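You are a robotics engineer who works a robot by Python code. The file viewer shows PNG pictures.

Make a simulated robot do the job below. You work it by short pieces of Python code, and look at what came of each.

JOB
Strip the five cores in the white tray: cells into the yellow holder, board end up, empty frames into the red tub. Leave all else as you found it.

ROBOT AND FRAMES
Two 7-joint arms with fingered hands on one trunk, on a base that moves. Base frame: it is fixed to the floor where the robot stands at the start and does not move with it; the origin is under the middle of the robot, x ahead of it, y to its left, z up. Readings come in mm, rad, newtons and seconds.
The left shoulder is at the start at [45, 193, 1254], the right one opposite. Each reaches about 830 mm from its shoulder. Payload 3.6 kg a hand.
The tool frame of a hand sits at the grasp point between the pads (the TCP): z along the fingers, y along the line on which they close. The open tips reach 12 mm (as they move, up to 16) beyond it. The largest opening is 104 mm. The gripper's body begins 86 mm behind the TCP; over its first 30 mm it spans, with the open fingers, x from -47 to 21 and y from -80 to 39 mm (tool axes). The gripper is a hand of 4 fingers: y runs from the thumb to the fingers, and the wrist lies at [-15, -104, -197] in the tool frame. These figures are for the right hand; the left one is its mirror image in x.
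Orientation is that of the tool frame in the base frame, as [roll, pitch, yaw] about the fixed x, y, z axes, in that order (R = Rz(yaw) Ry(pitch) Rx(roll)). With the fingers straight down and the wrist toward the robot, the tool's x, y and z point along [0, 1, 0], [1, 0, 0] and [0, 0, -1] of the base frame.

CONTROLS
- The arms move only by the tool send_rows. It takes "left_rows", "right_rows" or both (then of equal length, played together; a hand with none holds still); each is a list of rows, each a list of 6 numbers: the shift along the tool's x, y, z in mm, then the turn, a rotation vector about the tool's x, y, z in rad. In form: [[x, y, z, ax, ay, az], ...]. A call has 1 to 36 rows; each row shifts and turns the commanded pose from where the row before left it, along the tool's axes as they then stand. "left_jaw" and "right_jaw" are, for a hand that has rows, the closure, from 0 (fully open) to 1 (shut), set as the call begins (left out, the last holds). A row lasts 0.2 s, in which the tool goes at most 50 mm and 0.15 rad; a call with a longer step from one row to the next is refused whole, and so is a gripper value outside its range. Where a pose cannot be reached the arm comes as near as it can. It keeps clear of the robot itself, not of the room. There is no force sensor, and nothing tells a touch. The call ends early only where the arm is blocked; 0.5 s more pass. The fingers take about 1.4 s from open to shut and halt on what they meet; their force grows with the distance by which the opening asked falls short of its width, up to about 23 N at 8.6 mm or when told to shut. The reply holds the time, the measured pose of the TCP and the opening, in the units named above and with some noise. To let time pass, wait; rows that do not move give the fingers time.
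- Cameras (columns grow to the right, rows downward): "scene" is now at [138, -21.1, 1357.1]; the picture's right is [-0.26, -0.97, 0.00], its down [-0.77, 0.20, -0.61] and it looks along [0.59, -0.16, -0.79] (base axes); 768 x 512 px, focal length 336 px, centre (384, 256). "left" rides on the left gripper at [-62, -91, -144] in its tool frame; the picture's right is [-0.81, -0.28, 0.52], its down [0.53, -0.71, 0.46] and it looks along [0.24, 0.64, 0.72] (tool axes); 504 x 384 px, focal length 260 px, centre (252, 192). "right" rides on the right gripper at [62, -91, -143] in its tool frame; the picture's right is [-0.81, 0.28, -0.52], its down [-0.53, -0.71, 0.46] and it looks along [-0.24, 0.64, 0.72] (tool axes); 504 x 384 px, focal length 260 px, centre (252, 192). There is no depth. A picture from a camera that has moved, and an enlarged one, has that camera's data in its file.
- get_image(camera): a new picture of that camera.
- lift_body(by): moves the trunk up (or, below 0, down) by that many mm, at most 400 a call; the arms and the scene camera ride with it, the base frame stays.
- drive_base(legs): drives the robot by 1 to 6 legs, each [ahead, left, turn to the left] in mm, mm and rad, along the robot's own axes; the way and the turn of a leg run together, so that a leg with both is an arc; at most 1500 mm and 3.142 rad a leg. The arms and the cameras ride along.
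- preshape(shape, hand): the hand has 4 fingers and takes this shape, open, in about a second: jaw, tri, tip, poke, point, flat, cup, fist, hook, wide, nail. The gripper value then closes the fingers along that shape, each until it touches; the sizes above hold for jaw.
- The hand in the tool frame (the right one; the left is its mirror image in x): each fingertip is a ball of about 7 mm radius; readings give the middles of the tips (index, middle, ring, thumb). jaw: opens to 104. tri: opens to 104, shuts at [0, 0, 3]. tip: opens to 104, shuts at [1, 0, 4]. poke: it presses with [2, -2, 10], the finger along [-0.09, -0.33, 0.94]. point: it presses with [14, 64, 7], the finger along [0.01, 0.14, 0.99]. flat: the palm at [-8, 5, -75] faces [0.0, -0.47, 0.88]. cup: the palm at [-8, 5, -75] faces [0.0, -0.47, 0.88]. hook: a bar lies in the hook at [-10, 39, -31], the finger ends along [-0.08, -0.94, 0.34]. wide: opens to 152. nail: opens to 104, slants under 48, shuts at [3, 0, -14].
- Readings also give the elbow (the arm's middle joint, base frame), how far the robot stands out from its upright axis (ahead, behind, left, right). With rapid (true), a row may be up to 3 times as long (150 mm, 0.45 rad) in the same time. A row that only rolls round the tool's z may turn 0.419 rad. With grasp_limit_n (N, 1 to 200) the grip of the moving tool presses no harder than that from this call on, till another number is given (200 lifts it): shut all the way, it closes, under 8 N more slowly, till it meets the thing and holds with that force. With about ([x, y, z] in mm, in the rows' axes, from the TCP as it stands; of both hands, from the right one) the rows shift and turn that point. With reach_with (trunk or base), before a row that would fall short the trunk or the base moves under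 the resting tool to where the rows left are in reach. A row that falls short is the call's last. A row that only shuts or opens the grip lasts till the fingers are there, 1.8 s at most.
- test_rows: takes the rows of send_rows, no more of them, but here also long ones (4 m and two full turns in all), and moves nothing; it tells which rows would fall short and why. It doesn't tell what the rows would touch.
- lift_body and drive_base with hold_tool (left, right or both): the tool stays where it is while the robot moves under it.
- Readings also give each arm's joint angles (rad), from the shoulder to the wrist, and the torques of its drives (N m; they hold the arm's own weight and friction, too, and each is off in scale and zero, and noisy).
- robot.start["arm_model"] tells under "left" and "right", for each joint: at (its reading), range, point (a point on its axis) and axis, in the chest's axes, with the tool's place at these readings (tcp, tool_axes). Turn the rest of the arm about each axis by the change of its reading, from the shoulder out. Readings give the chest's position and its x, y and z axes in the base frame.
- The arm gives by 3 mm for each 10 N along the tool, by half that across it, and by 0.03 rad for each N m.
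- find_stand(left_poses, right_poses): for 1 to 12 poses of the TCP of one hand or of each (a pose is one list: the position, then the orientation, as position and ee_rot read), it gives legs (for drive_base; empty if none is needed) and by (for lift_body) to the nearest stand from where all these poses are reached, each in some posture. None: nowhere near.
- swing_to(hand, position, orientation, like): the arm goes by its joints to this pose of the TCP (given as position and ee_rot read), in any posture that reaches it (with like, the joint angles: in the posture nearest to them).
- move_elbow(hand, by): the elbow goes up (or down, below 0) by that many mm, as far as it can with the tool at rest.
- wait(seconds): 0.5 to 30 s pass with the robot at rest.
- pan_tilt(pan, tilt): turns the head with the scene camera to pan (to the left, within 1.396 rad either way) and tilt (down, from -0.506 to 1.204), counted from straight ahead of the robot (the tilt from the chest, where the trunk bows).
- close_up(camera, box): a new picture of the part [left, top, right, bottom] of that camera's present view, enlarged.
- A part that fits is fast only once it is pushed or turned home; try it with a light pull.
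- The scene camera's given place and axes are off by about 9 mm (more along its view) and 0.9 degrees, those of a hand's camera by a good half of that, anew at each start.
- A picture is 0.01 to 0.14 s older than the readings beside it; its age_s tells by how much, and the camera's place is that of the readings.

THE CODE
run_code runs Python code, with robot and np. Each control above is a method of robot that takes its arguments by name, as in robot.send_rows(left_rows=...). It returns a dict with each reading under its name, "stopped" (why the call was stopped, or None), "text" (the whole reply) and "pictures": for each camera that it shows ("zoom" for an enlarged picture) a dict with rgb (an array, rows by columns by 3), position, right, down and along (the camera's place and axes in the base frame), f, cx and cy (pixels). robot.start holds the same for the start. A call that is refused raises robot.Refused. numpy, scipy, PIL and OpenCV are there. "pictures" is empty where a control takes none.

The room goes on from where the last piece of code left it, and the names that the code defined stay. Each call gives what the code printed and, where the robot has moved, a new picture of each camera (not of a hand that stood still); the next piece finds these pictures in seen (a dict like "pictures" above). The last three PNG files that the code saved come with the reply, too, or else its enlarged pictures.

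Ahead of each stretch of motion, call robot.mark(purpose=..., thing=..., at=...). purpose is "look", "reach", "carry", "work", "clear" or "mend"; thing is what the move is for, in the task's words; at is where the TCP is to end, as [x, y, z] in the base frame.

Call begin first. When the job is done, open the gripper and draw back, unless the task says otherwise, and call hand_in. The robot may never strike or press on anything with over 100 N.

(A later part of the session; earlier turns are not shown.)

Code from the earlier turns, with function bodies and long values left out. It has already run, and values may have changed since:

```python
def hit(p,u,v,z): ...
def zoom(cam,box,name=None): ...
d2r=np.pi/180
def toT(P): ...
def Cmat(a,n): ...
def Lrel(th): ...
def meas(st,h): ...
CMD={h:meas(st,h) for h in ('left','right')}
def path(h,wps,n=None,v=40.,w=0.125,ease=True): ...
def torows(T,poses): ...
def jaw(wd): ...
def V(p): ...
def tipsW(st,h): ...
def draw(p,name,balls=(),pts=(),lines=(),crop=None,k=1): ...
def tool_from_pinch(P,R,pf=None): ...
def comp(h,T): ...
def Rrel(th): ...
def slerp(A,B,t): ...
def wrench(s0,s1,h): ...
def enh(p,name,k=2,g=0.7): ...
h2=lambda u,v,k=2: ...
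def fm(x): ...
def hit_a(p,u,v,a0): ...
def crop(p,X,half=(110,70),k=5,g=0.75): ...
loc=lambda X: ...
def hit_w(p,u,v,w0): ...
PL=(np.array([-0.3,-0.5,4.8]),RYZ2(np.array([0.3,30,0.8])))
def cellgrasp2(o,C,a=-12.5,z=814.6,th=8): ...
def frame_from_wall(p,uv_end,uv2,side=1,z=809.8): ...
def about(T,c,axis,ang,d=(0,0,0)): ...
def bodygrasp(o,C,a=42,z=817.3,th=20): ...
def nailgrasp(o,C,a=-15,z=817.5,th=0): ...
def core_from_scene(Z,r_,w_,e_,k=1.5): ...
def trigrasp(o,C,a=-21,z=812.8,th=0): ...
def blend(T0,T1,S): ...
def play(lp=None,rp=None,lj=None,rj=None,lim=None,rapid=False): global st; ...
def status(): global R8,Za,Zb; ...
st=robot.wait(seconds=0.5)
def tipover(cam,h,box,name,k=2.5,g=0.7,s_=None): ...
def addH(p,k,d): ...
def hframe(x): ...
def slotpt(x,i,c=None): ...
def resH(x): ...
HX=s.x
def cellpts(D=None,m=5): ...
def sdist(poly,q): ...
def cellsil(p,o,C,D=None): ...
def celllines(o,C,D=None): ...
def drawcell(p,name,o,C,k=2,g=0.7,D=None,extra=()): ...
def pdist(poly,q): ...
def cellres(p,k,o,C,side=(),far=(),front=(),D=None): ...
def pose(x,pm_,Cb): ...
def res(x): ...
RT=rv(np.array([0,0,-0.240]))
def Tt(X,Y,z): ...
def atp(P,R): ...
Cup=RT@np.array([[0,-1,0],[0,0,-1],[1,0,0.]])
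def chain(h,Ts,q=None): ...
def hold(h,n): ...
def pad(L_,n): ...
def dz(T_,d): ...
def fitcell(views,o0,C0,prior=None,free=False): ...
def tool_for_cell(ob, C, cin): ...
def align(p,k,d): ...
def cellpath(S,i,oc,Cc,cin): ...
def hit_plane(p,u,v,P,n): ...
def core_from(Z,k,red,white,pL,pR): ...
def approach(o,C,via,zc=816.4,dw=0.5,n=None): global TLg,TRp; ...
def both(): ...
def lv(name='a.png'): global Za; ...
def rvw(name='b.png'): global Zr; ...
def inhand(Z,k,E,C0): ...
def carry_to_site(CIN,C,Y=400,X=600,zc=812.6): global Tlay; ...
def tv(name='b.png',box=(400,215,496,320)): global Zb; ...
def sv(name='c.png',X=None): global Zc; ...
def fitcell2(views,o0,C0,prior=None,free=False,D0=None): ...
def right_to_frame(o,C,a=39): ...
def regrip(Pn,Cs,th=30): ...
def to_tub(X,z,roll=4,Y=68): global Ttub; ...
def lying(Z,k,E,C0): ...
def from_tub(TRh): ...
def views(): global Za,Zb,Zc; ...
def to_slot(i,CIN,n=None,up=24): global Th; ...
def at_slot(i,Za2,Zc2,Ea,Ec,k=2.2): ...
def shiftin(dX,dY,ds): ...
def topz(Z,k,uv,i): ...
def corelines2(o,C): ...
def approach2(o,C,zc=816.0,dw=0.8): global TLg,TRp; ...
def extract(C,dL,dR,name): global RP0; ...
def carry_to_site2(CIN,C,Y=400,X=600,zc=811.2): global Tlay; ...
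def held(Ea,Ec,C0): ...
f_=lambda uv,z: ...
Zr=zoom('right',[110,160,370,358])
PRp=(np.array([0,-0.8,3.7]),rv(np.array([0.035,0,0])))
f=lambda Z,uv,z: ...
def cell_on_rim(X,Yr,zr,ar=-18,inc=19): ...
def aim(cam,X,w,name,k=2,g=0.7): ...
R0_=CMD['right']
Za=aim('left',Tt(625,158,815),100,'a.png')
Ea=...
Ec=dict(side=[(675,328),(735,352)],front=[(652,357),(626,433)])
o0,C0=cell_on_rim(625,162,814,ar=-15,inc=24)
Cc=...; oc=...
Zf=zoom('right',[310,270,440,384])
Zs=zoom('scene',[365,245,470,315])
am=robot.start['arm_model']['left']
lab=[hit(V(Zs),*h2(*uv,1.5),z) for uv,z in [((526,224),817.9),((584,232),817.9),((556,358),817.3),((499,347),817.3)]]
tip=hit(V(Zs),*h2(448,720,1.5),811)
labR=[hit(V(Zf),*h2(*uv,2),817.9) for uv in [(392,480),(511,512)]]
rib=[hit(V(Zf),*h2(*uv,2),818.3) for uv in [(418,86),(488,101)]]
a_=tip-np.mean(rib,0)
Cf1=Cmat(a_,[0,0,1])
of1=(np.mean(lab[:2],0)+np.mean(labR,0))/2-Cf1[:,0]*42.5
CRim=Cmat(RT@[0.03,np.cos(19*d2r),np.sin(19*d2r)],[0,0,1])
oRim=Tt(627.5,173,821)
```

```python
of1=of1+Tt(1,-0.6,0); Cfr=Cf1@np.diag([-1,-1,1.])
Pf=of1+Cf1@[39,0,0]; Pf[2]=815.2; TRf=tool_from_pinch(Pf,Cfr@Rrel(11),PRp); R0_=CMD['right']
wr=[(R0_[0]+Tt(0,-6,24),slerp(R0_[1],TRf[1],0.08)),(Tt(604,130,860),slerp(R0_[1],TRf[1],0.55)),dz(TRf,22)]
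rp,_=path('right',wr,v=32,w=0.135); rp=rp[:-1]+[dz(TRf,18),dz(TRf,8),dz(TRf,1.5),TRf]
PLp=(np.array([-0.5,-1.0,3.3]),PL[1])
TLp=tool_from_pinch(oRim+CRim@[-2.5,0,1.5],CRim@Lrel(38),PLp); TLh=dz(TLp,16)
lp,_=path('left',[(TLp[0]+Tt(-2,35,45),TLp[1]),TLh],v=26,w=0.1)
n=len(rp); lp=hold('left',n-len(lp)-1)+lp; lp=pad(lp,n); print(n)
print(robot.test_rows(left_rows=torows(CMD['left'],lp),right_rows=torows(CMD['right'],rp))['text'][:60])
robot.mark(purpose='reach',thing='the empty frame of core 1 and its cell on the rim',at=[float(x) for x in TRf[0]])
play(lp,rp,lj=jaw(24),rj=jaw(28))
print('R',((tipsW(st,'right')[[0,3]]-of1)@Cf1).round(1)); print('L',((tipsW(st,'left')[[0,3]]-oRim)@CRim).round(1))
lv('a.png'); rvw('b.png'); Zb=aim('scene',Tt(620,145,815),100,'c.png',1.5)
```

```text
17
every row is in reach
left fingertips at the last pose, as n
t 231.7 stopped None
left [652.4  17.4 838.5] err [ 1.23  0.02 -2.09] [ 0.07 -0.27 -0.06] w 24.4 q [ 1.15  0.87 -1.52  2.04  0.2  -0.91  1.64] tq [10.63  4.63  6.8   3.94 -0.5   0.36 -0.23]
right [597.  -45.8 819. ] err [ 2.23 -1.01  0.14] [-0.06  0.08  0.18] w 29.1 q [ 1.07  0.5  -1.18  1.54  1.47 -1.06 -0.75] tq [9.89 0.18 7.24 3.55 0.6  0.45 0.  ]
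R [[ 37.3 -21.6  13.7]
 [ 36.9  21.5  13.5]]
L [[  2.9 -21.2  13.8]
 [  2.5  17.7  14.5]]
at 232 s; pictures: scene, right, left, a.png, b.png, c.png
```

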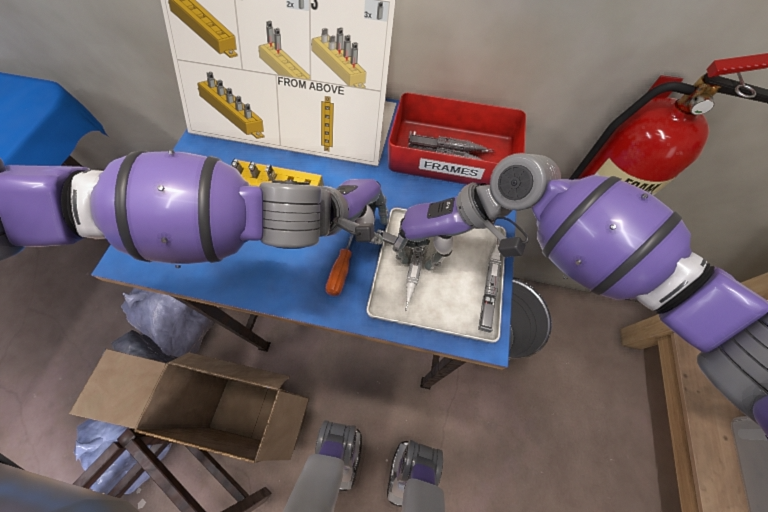

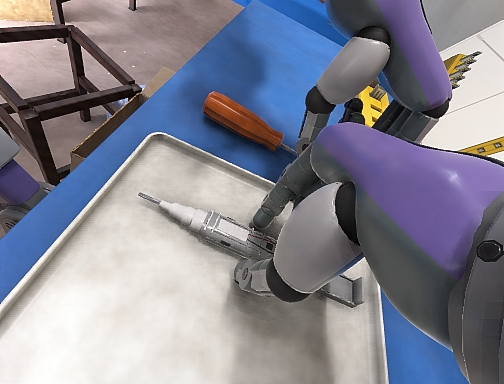

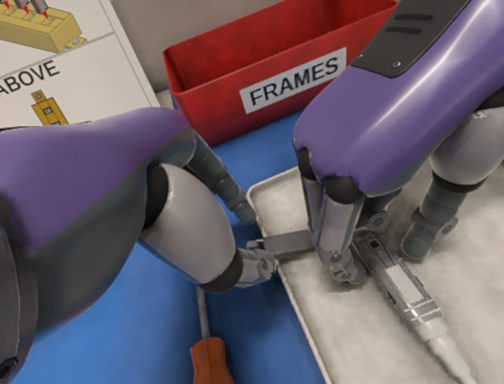

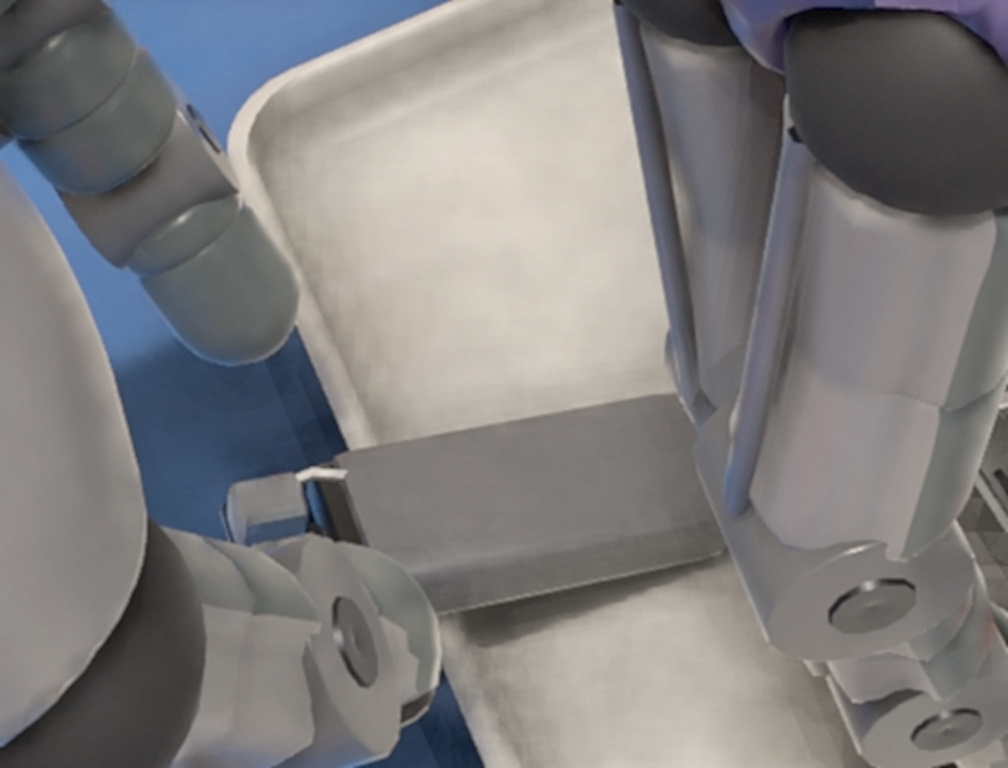

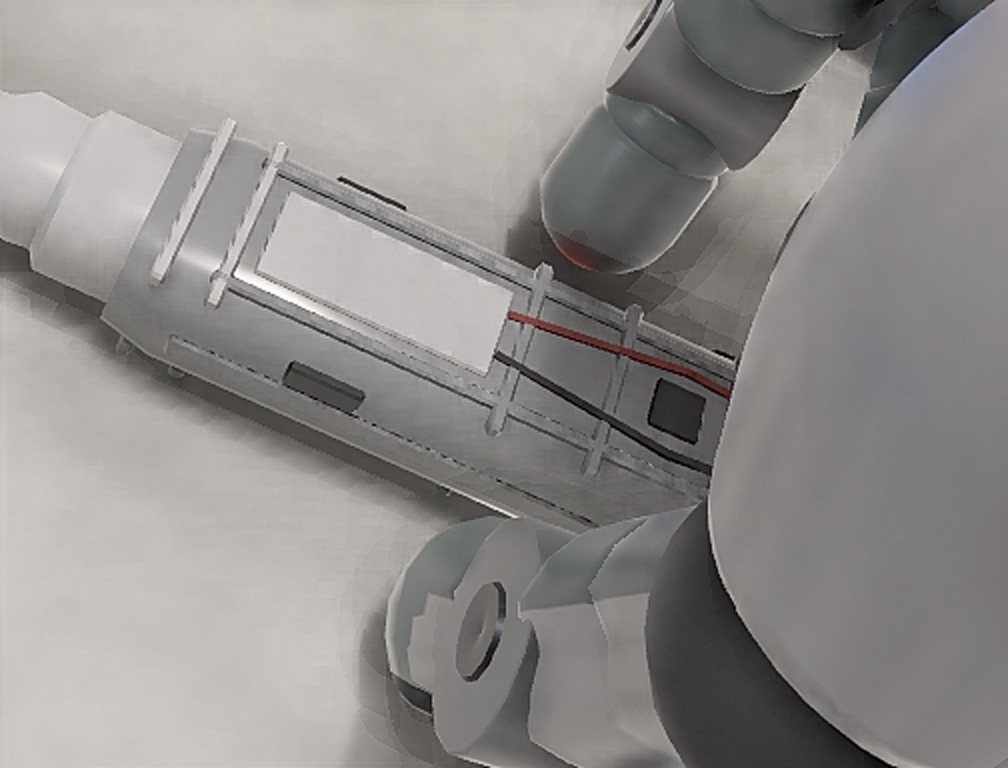

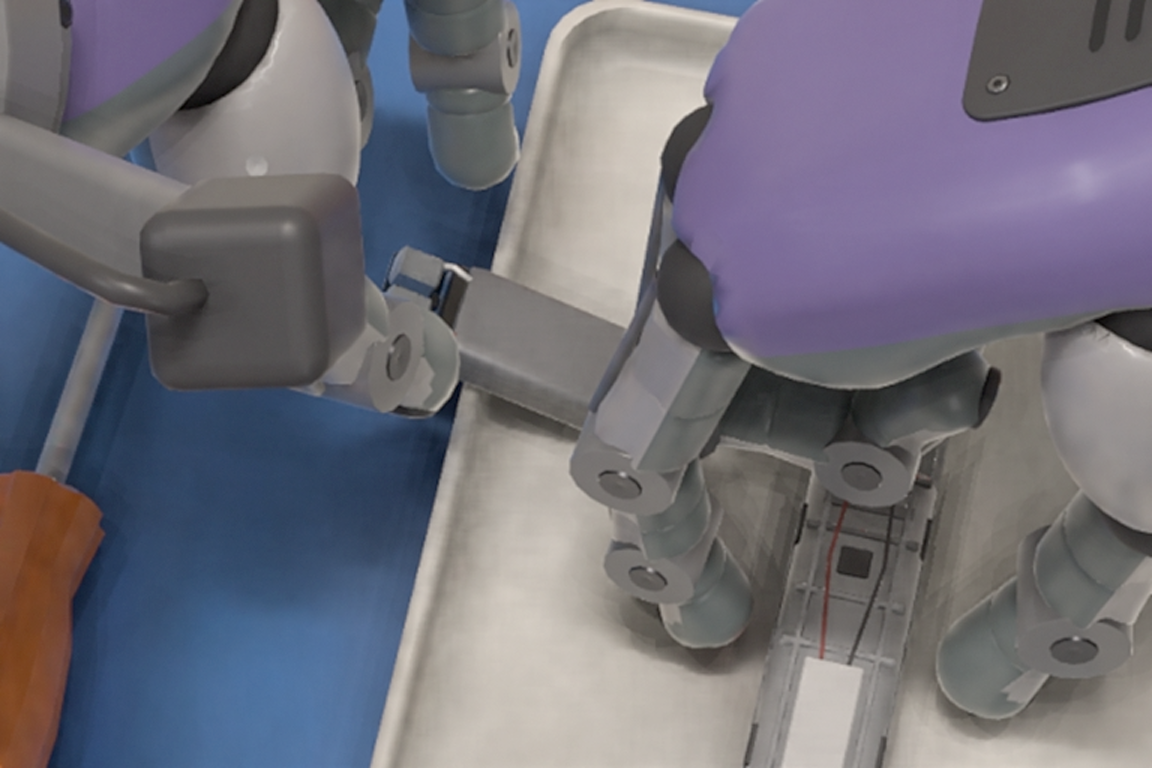

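```python
Ea=dict(side=[(350,452),(500,424),(670,393),(445,613),(580,585),(715,556)],front=[(349,490),(366,543)])
Eb=dict(side=[(482,270),(620,326),(470,388),(578,431)],front=[(467,290),(456,325)])
oc,Cc,D=fitcell2([(Za,2,Ea,.2,.4),(Zb,1.5,Eb,.3,1.5)],oRim,CRim,prior=lambda o,C:np.r_[((o+C@[-44,0,-4.1])[2]-802)/.8,C[2,1]/.02])
print(toT(oc).round(1),'incline',np.degrees(np.arcsin(Cc[2,0])).round(1),'yaw',np.degrees(np.arctan2(*(RT.T@Cc[:,0])[[1,0]])).round(1),'bottom',toT(oc+Cc@[-44.4,0,-4.3]).round(1),[toT(oc+Cc@[a,0,-4.3]).round(1) for a in (-10,-13,-16)])
drawcell(Za,'a.png',oc,Cc); 
print('L',((tipsW(st,'left')[[0,3]]-oc)@Cc).round(1))
draw(Zb,'c.png',balls=[(t,7) for t in list(tipsW(st,'right')[[0,3]])+list(tipsW(st,'left')[[0,3]])],lines=celllines(oc,Cc),k=1.5)
```

```text
shift [-1.  -0.4 -2.2] rot [-1.3  3.4 -2.4] dims [np.float64(37.4), np.float64(16.2), np.float64(8.6)] offs [ 0.  -0.2 -1.   0.2] rms 0.68
[627.7 173.4 818.6] incline 15.6 yaw 85.6 bottom [624.6 131.9 802.5] [array([627.1, 165. , 811.8]), array([626.9, 162.1, 811. ]), array([626.7, 159.2, 810.1])]
L [[  3.7 -21.   15.8]
 [  1.7  17.8  17.3]]
at 232 s; pictures: a.png, c.png
```

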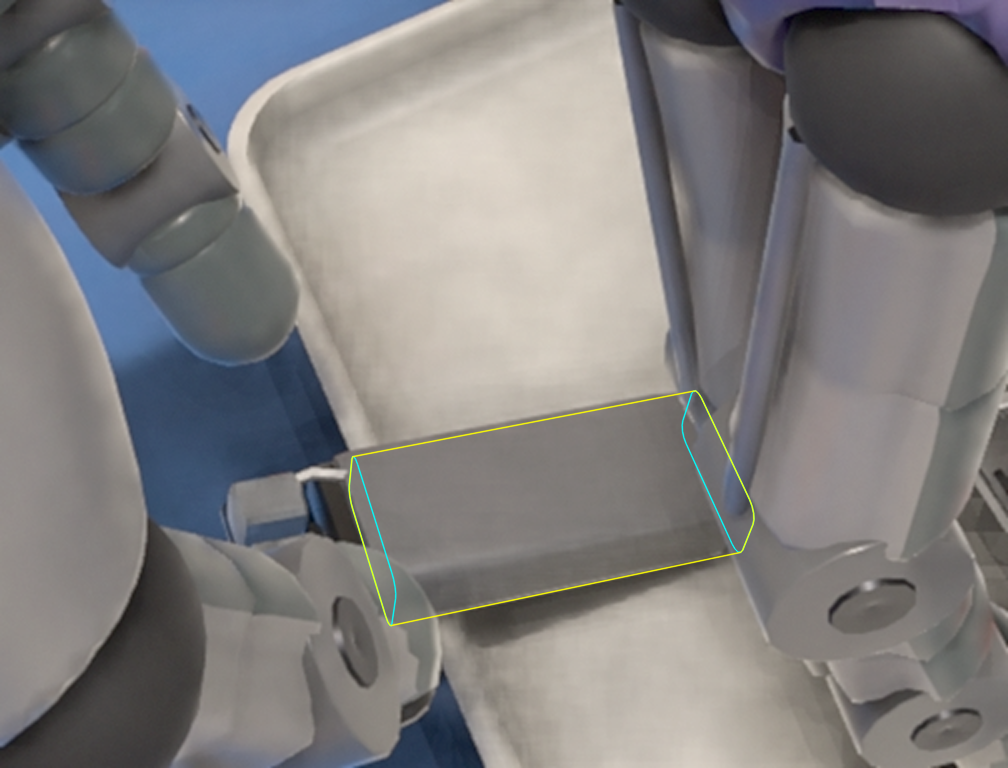

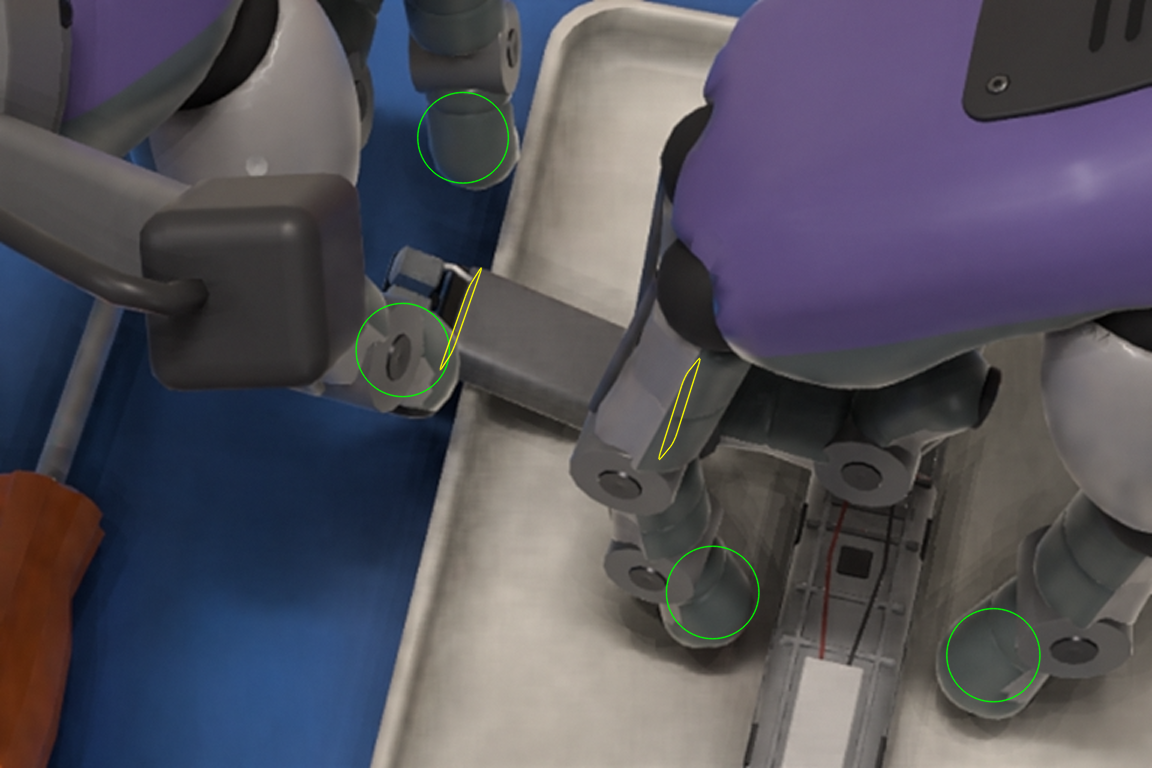

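```python
yw=86.5*d2r; CRim=Cmat(RT@[np.cos(yw)*np.cos(19*d2r),np.sin(yw)*np.cos(19*d2r),np.sin(19*d2r)],[0,0,1]); oRim=Tt(626.5,173.6,820.6)
TLp=comp('left',tool_from_pinch(oRim+CRim@[-2.5,0,0.8],CRim@Lrel(38),PLp))
lp=blend(CMD['left'],TLp,[(0.6,0.25),(1,0.65),(1,0.92),(1,1)])
robot.mark(purpose='reach',thing='the cell of core 1 on the rim',at=[float(x) for x in TLp[0]])
REF=st
play(lp,None)
print('L',((tipsW(st,'left')[[0,3]]-oRim)@CRim).round(1),wrench(REF,st,'left')[0].round(1))
lv('a.png'); Zb=aim('scene',Tt(625,160,818),80,'c.png',1.5)
```

```text
t 232.8 stopped None
left [649.8  16.9 824.9] err [ 0.67 -1.48 -0.72] [ 0.09 -0.25 -0.25] w 24.4 q [ 1.13  0.87 -1.53  2.    0.2  -0.85  1.62] tq [10.88  4.13  6.69  3.84 -0.37  0.27 -0.15]
L [[ -3.1 -19.9   1.8]
 [ -3.4  19.    2.6]] [-0.2  0.5  0.7]
at 233 s; pictures: scene, left, a.png, c.png
```

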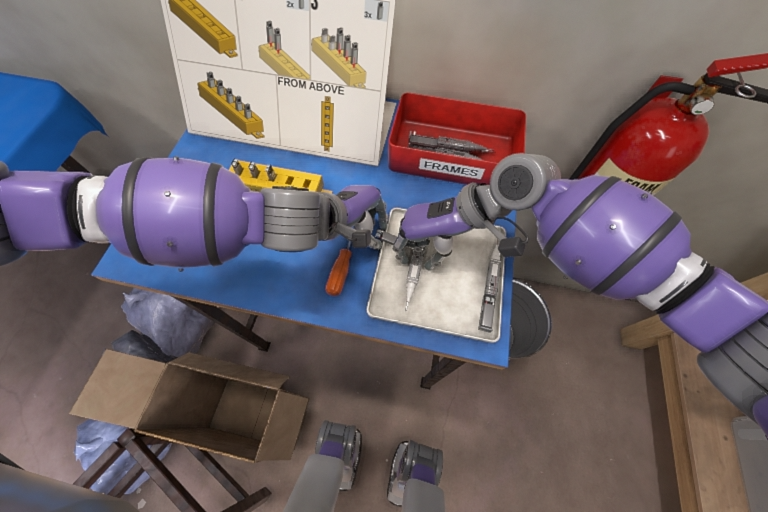

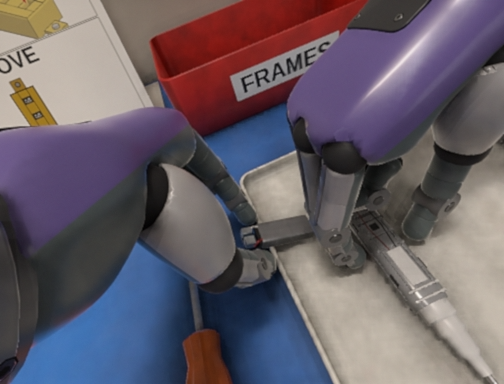

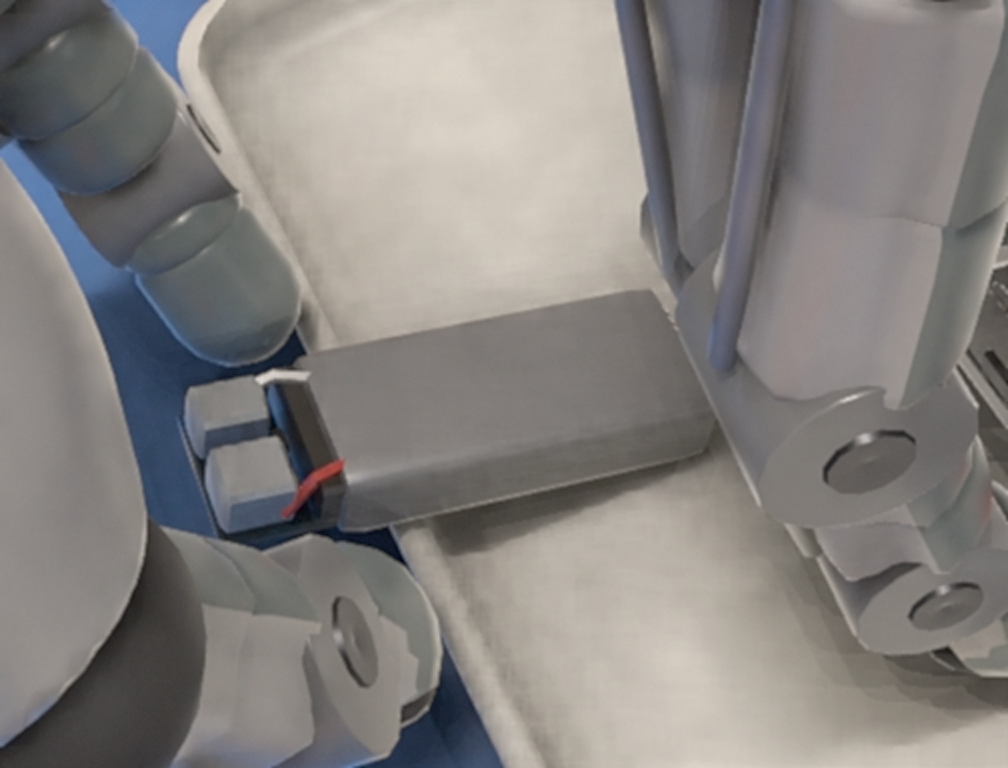

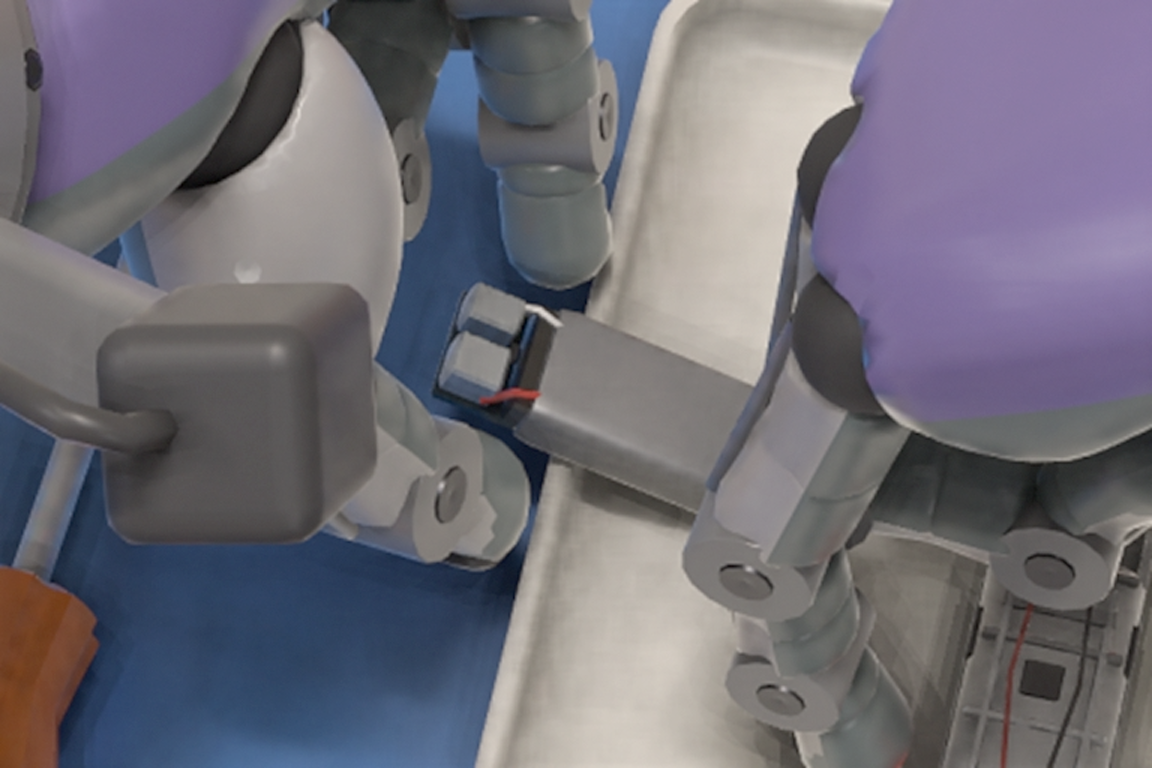

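```python
L1_=(CMD['left'][0]+CRim@np.array([0.7,0,-1.3]),CMD['left'][1])
play([L1_]*4,hold('right',4),lj=1.0,rj=1.0,lim=10)
print('L',((tipsW(st,'left')[[0,3]]-oRim)@CRim).round(1),wrench(REF,st,'left')[0].round(1)); print('R',((tipsW(st,'right')[[0,3]]-of1)@Cf1).round(1))
lv('a.png'); Zb=aim('scene',Tt(625,160,818),80,'c.png',1.5); rvw('b.png')
```

```text
t 234.1 stopped None
left [649.9  18.4 823.7] err [ 0.44 -1.02 -0.92] [ 0.23 -0.01 -0.17] w 13.8 q [ 1.13  0.87 -1.53  2.    0.2  -0.84  1.62] tq [11.22  4.45  6.88  3.8  -0.44  0.33 -0.2 ]
right [597.  -45.8 819. ] err [ 2.23 -1.01  0.14] [-0.06  0.08  0.18] w 17.7 q [ 1.07  0.5  -1.18  1.54  1.47 -1.06 -0.75] tq [10.16  0.73  7.26  3.62  0.6   0.44  0.02]
L [[ -3.6 -11.4   1.4]
 [ -1.3  14.9   1.9]] [-0.2  0.2  0.1]
R [[ 37.7 -13.9  14.1]
 [ 36.1  14.9  13.5]]
at 234 s; pictures: scene, right, left, a.png, c.png, b.png
```

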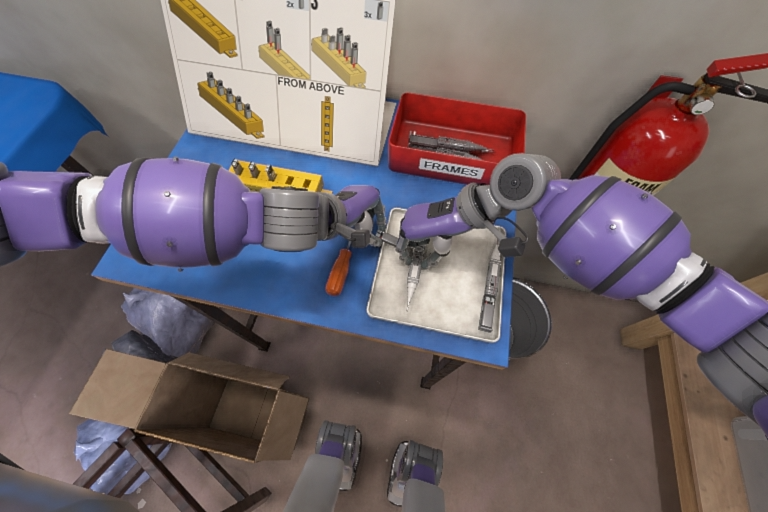

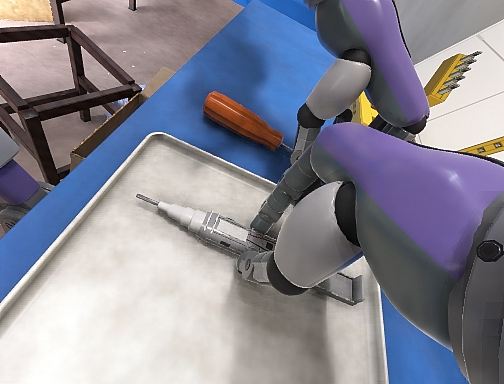

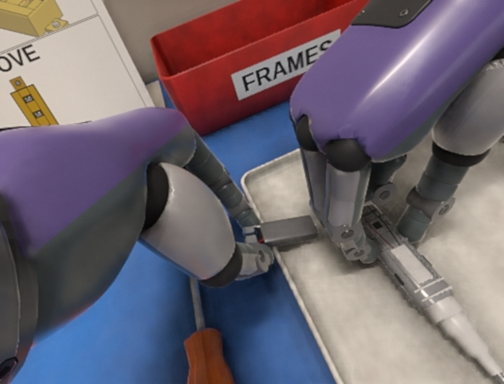

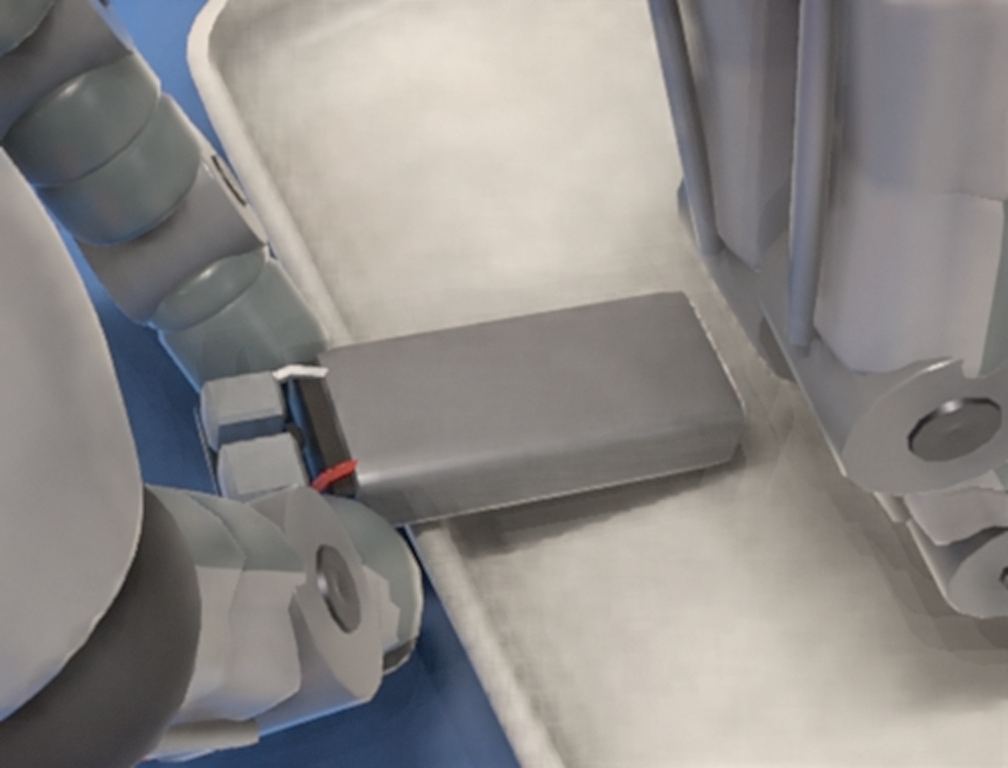

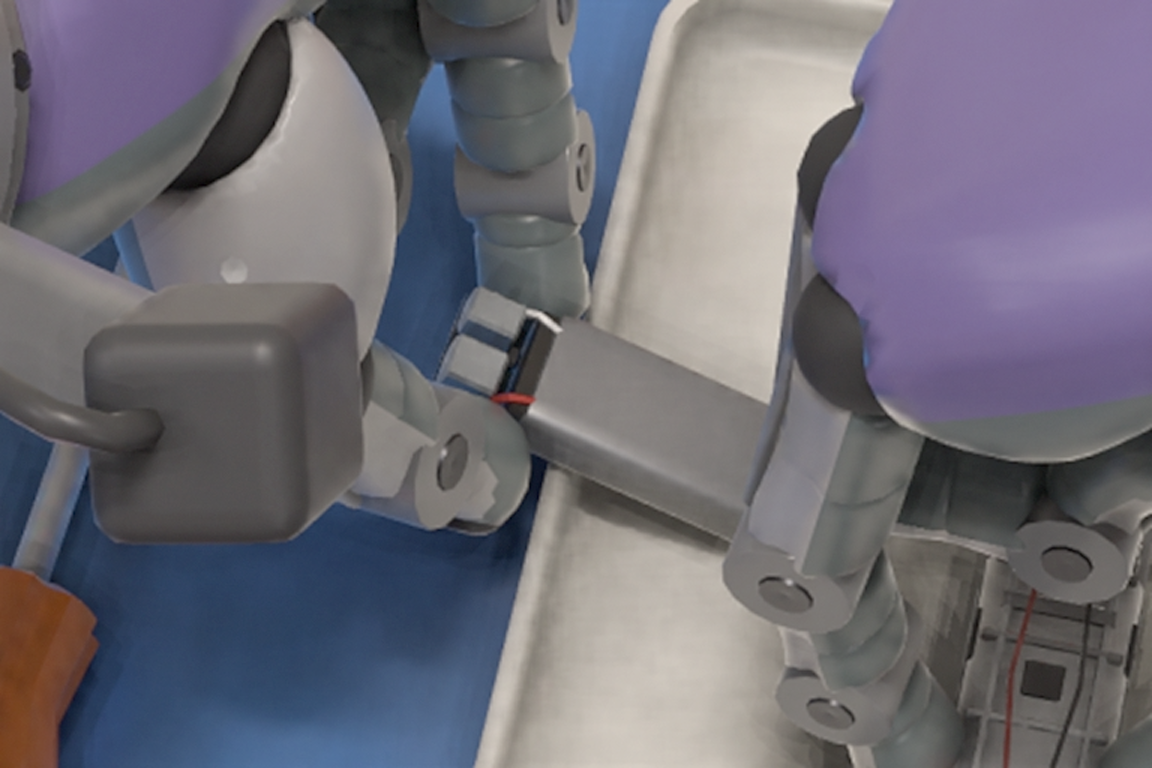

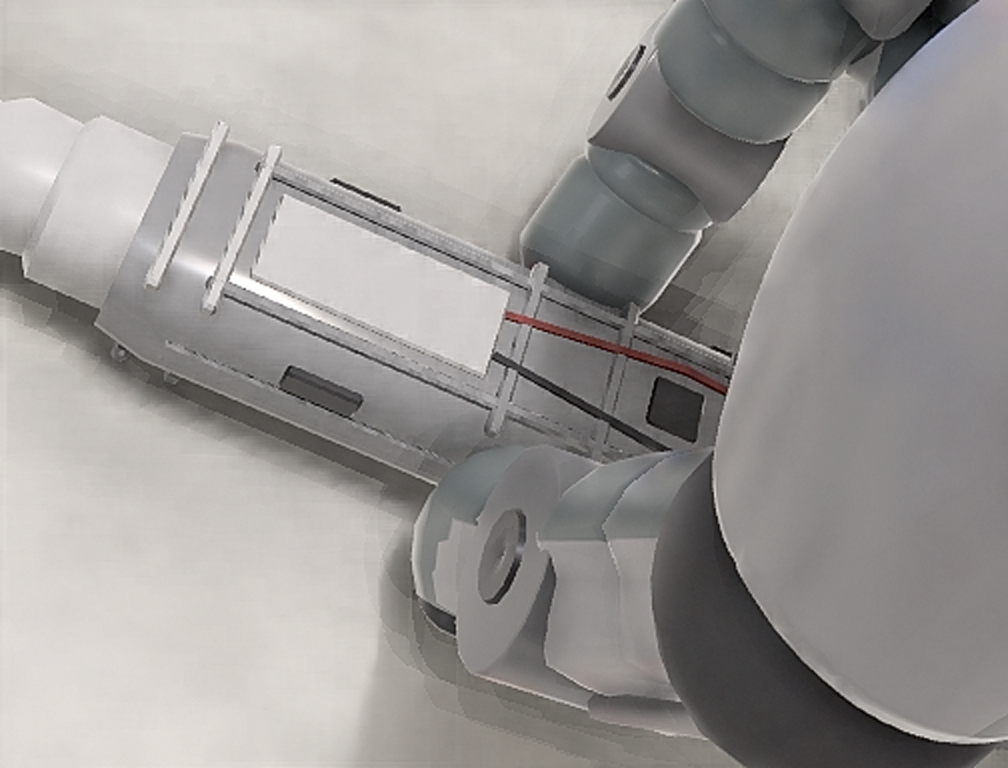

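```python
Ea=dict(side=[(335,348),(500,321),(675,293),(705,330),(741,410),(415,524),(580,492),(725,465)],front=[(329,378),(354,478)])
pl,Rl=meas(st,'left'); pm=tipsW(st,'left')[[0,3]].mean(0)
oc,Cc,D=fitcell2([(Za,2,Ea,.2,.3)],oRim+Tt(-1,0,0),Cmat(RT@[0,np.cos(19*d2r),np.sin(19*d2r)],[0,0,1]),prior=lambda o,C:np.r_[((o+C@[-44,0,-4.1])[2]-802)/1.,C[2,1]/.04,(C[:,1]@(pm-o))/.8])
print(toT(oc).round(1),'incline',np.degrees(np.arcsin(Cc[2,0])).round(1),'yaw',np.degrees(np.arctan2(*(RT.T@Cc[:,0])[[1,0]])).round(1),'pinch',(Cc.T@(pm-oc)).round(1))
CIN=(Rl.T@(oc-pl),Rl.T@Cc); drawcell(Za,'a.png',oc,Cc)
Zt=zoom('scene',[385,88,535,188]); Zt['cam']='scene'
draw(Zt,'b.png',lines=[(Tt(X,-20,z),Tt(X,160,z)) for X,z in ((850,820),(877,820),(866,836))],k=1.6)
```

```text
shift [-0.2 -0.8  0.6] rot [-4.1  0.3 -4.4] dims [np.float64(37.4), np.float64(16.2), np.float64(8.6)] offs [-0.1 -0.2] rms 1.5
[626.1 173.8 821.1] incline 18.8 yaw 85.4 pinch [-2.2  1.4  1.1]
at 234 s; pictures: a.png, b.png
```

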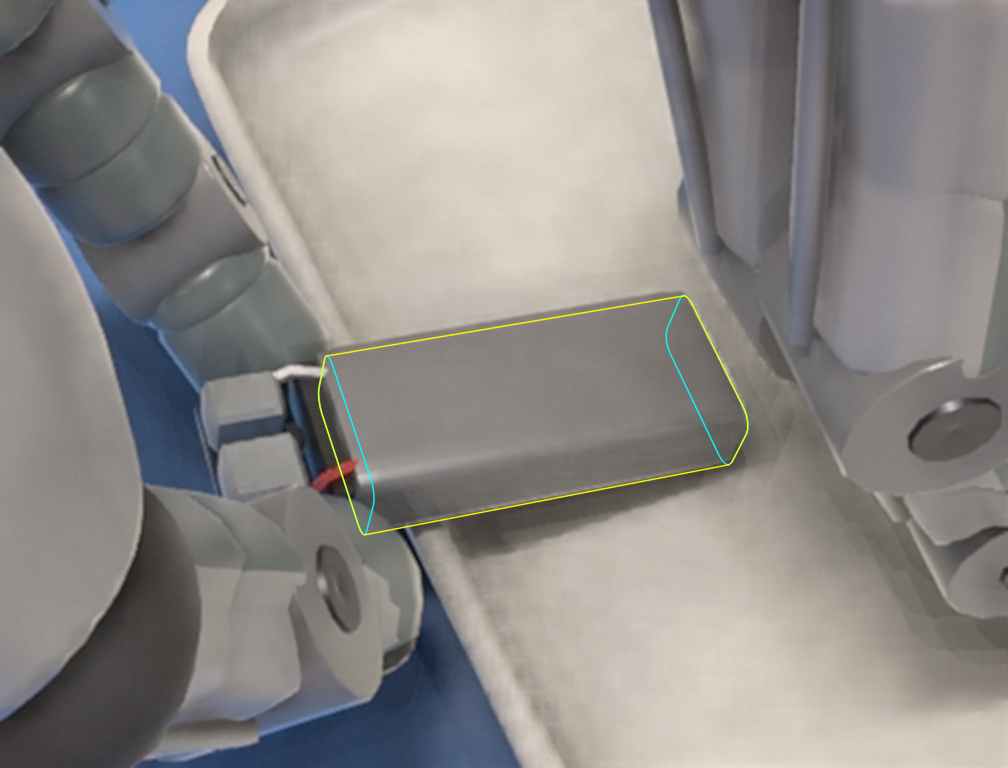

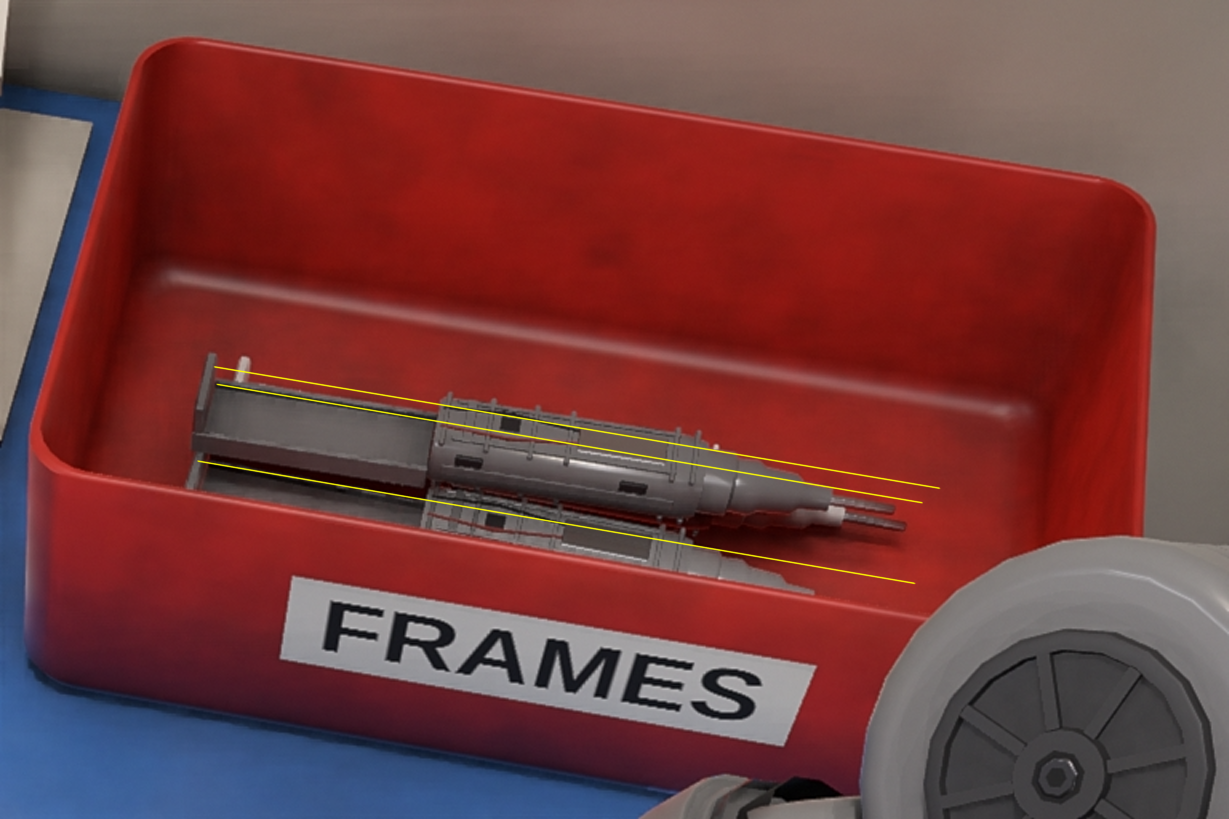

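```python
Cc2=Cmat(Cc[:,0],[0,0,1]); CIN=(Rl.T@(oc-pl),Rl.T@Cc2); print(CIN)
Th=tool_for_cell(slotpt(HX,4)+[0,0,8],Cup,CIN); L0_=CMD['left']
wl=[(L0_[0]+Tt(0,10,26),slerp(L0_[1],Th[1],0.04)),(Tt(645,250,888),slerp(L0_[1],Th[1],0.4)),(Th[0]+Tt(-8,-22,12),slerp(L0_[1],Th[1],0.9)),Th]
lp,rows=path('left',wl,v=32,w=0.12)
rp=hold('right',2)+to_tub(853,850); n=max(len(lp),len(rp)); print(len(lp),len(rp))
lp=pad(lp,n); rp=pad(rp,n)
print(robot.test_rows(left_rows=torows(CMD['left'],lp),right_rows=torows(CMD['right'],rp))['text'][:60])
pr_,Rr_=meas(st,'right'); tipF=Rr_.T@(of1+Cf1@[123,0,9]-pr_)
for T_,U_ in zip(lp,rp):
    o_=T_[0]+T_[1]@CIN[0]; C_=T_[1]@CIN[1]
    print(toT(T_[0]).round(0),'bot',toT(o_-44.4*C_[:,0]).round(0),'Lcam',toT(T_[0]+T_[1]@[-62,-91,-144]).round(0),'| R',toT(U_[0]).round(0),'tip',toT(U_[0]+U_[1]@tipF).round(0),'Rcam',toT(U_[0]+U_[1]@[62,-91,-143]).round(0))
```

```text
(array([ 1.6 , -0.74,  2.18]), array([[ 0.79,  0.01, -0.61],
       [ 0.02, -1.  ,  0.02],
       [-0.61, -0.03, -0.79]]))
15 every row is in reach
right fingertips a
13 17
every row is in reach
left fingertips at the last pose, as n
[626. 179. 841.] bot [622. 138. 823.] Lcam [530. 169. 994.] | R [588.  98. 819.] tip [501. 101. 811.] Rcam [551.   4. 968.]
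[627. 190. 858.] bot [623. 151. 837.] Lcam [ 531.  168. 1010.] | R [588.  98. 819.] tip [501. 101. 811.] Rcam [551.   4. 968.]
[630. 206. 871.] bot [627. 170. 845.] Lcam [ 534.  167. 1019.] | R [588.  98. 843.] tip [501. 103. 835.] Rcam [550.   4. 992.]
[635. 224. 880.] bot [633. 191. 851.] Lcam [ 539.  168. 1023.] | R [590.  98. 868.] tip [504. 109. 859.] Rcam [ 544.    7. 1016.]
[642. 242. 886.] bot [639. 212. 853.] Lcam [ 545.  169. 1021.] | R [603.  96. 885.] tip [518. 118. 877.] Rcam [ 545.   11. 1034.]
[648. 259. 889.] bot [646. 233. 853.] Lcam [ 551.  170. 1015.] | R [622.  93. 898.] tip [541. 125. 889.] Rcam [ 553.   16. 1046.]
[656. 274. 892.] bot [654. 252. 853.] Lcam [ 559.  172. 1006.] | R [642.  89. 905.] tip [567. 132. 896.] Rcam [ 564.   22. 1053.]
[665. 290. 893.] bot [663. 272. 852.] Lcam [568. 174. 995.] | R [664.  85. 909.] tip [594. 138. 900.] Rcam [ 577.   28. 1056.]
[674. 305. 895.] bot [672. 292. 852.] Lcam [578. 178. 982.] | R [689.  81. 912.] tip [627. 142. 903.] Rcam [ 595.   35. 1059.]
[683. 321. 896.] bot [682. 313. 852.] Lcam [587. 185. 968.] | R [717.  76. 915.] tip [664. 145. 906.] Rcam [ 618.   43. 1062.]
[691. 338. 896.] bot [690. 336. 852.] Lcam [596. 194. 952.] | R [746.  72. 917.] tip [701. 147. 908.] Rcam [ 642.   52. 1063.]
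[696. 353. 889.] bot [696. 354. 844.] Lcam [602. 205. 932.] | R [773.  70. 918.] tip [739. 150. 909.] Rcam [ 667.   62. 1064.]
[699. 360. 884.] bot [698. 363. 840.] Lcam [605. 210. 921.] | R [800.  68. 917.] tip [776. 152. 908.] Rcam [ 694.   75. 1063.]
[699. 360. 884.] bot [698. 363. 840.] Lcam [605. 210. 921.] | R [829.  69. 910.] tip [816. 155. 902.] Rcam [ 724.   88. 1056.]
[699. 360. 884.] bot [698. 363. 840.] Lcam [605. 210. 921.] | R [847.  69. 898.] tip [846. 156. 890.] Rcam [ 746.  102. 1043.]
[699. 360. 884.] bot [698. 363. 840.] Lcam [605. 210. 921.] | R [852.  68. 872.] tip [852. 156. 863.] Rcam [ 751.  102. 1017.]
[699. 360. 884.] bot [698. 363. 840.] Lcam [605. 210. 921.] | R [853.  68. 853.] tip [852. 155. 845.] Rcam [751. 102. 999.]
at 234 s; pictures: scene
```

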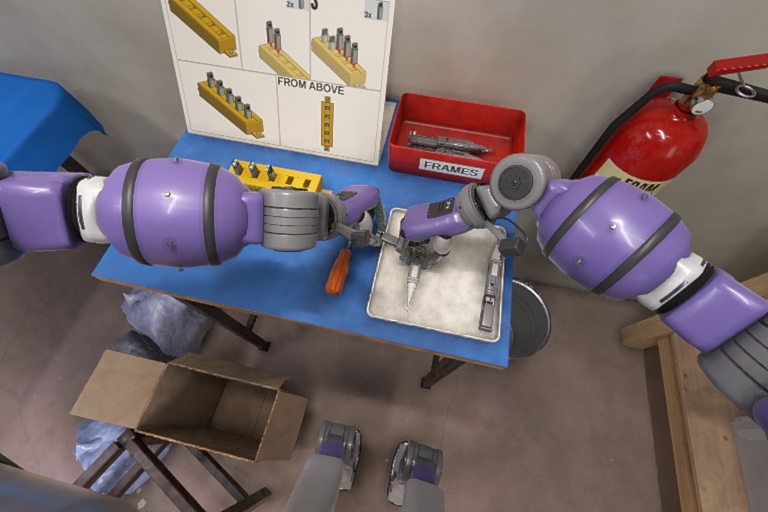

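```python
lp=[(L0_[0]+Tt(0,1.5,5),L0_[1])]+lp[:-1]
robot.mark(purpose='carry',thing='the cell of core 1 to slot 4 of the yellow holder, its frame to the red tub',at=[float(x) for x in Th[0]])
play(lp,rp)
print(st['left_fingertips'],st['right_fingertips'])
SL=4
Za=zoom('left',[235,180,355,272]); Za['cam']='left'; enh(Za,'a.png',2.2,0.6)
Zb=aim('scene',slotpt(HX,SL)+[0,0,20],80,'c.png',1.5)
Zr=zoom('right',[80,110,420,370]); enh(Zr,'b.png',2,0.7)
```

```text
t 237.9 stopped None
left [766.3 181.7 884.6] err [ 1.62 -1.49  0.53] [ 0.23 -0.15 -0.13] w 11.4 q [ 1.49  0.65 -1.83  1.77  0.19 -1.76  1.05] tq [15.17  2.44  7.03  1.15 -0.7  -0.28 -0.16]
right [ 845.8 -136.7  854.5] err [1.44 0.55 1.37] [-0.07  0.1   0.4 ] w 17.3 q [ 1.21  0.2  -0.97  1.04  0.43 -0.88  0.82] tq [13.12 -1.03  5.73  4.32 -0.13  0.92  0.05]
[[-1.4, 10.9, 3.9], [7.3, -2.6, -59.3], [24.6, -4.2, -66.2], [0.4, -14.7, 3.3]] [[0.5, 15.7, 4.1], [-9.0, -1.9, -58.7], [-24.5, -4.0, -66.4], [-0.4, -15.3, 3.2]]
at 238 s; pictures: scene, right, left, a.png, c.png, b.png
```

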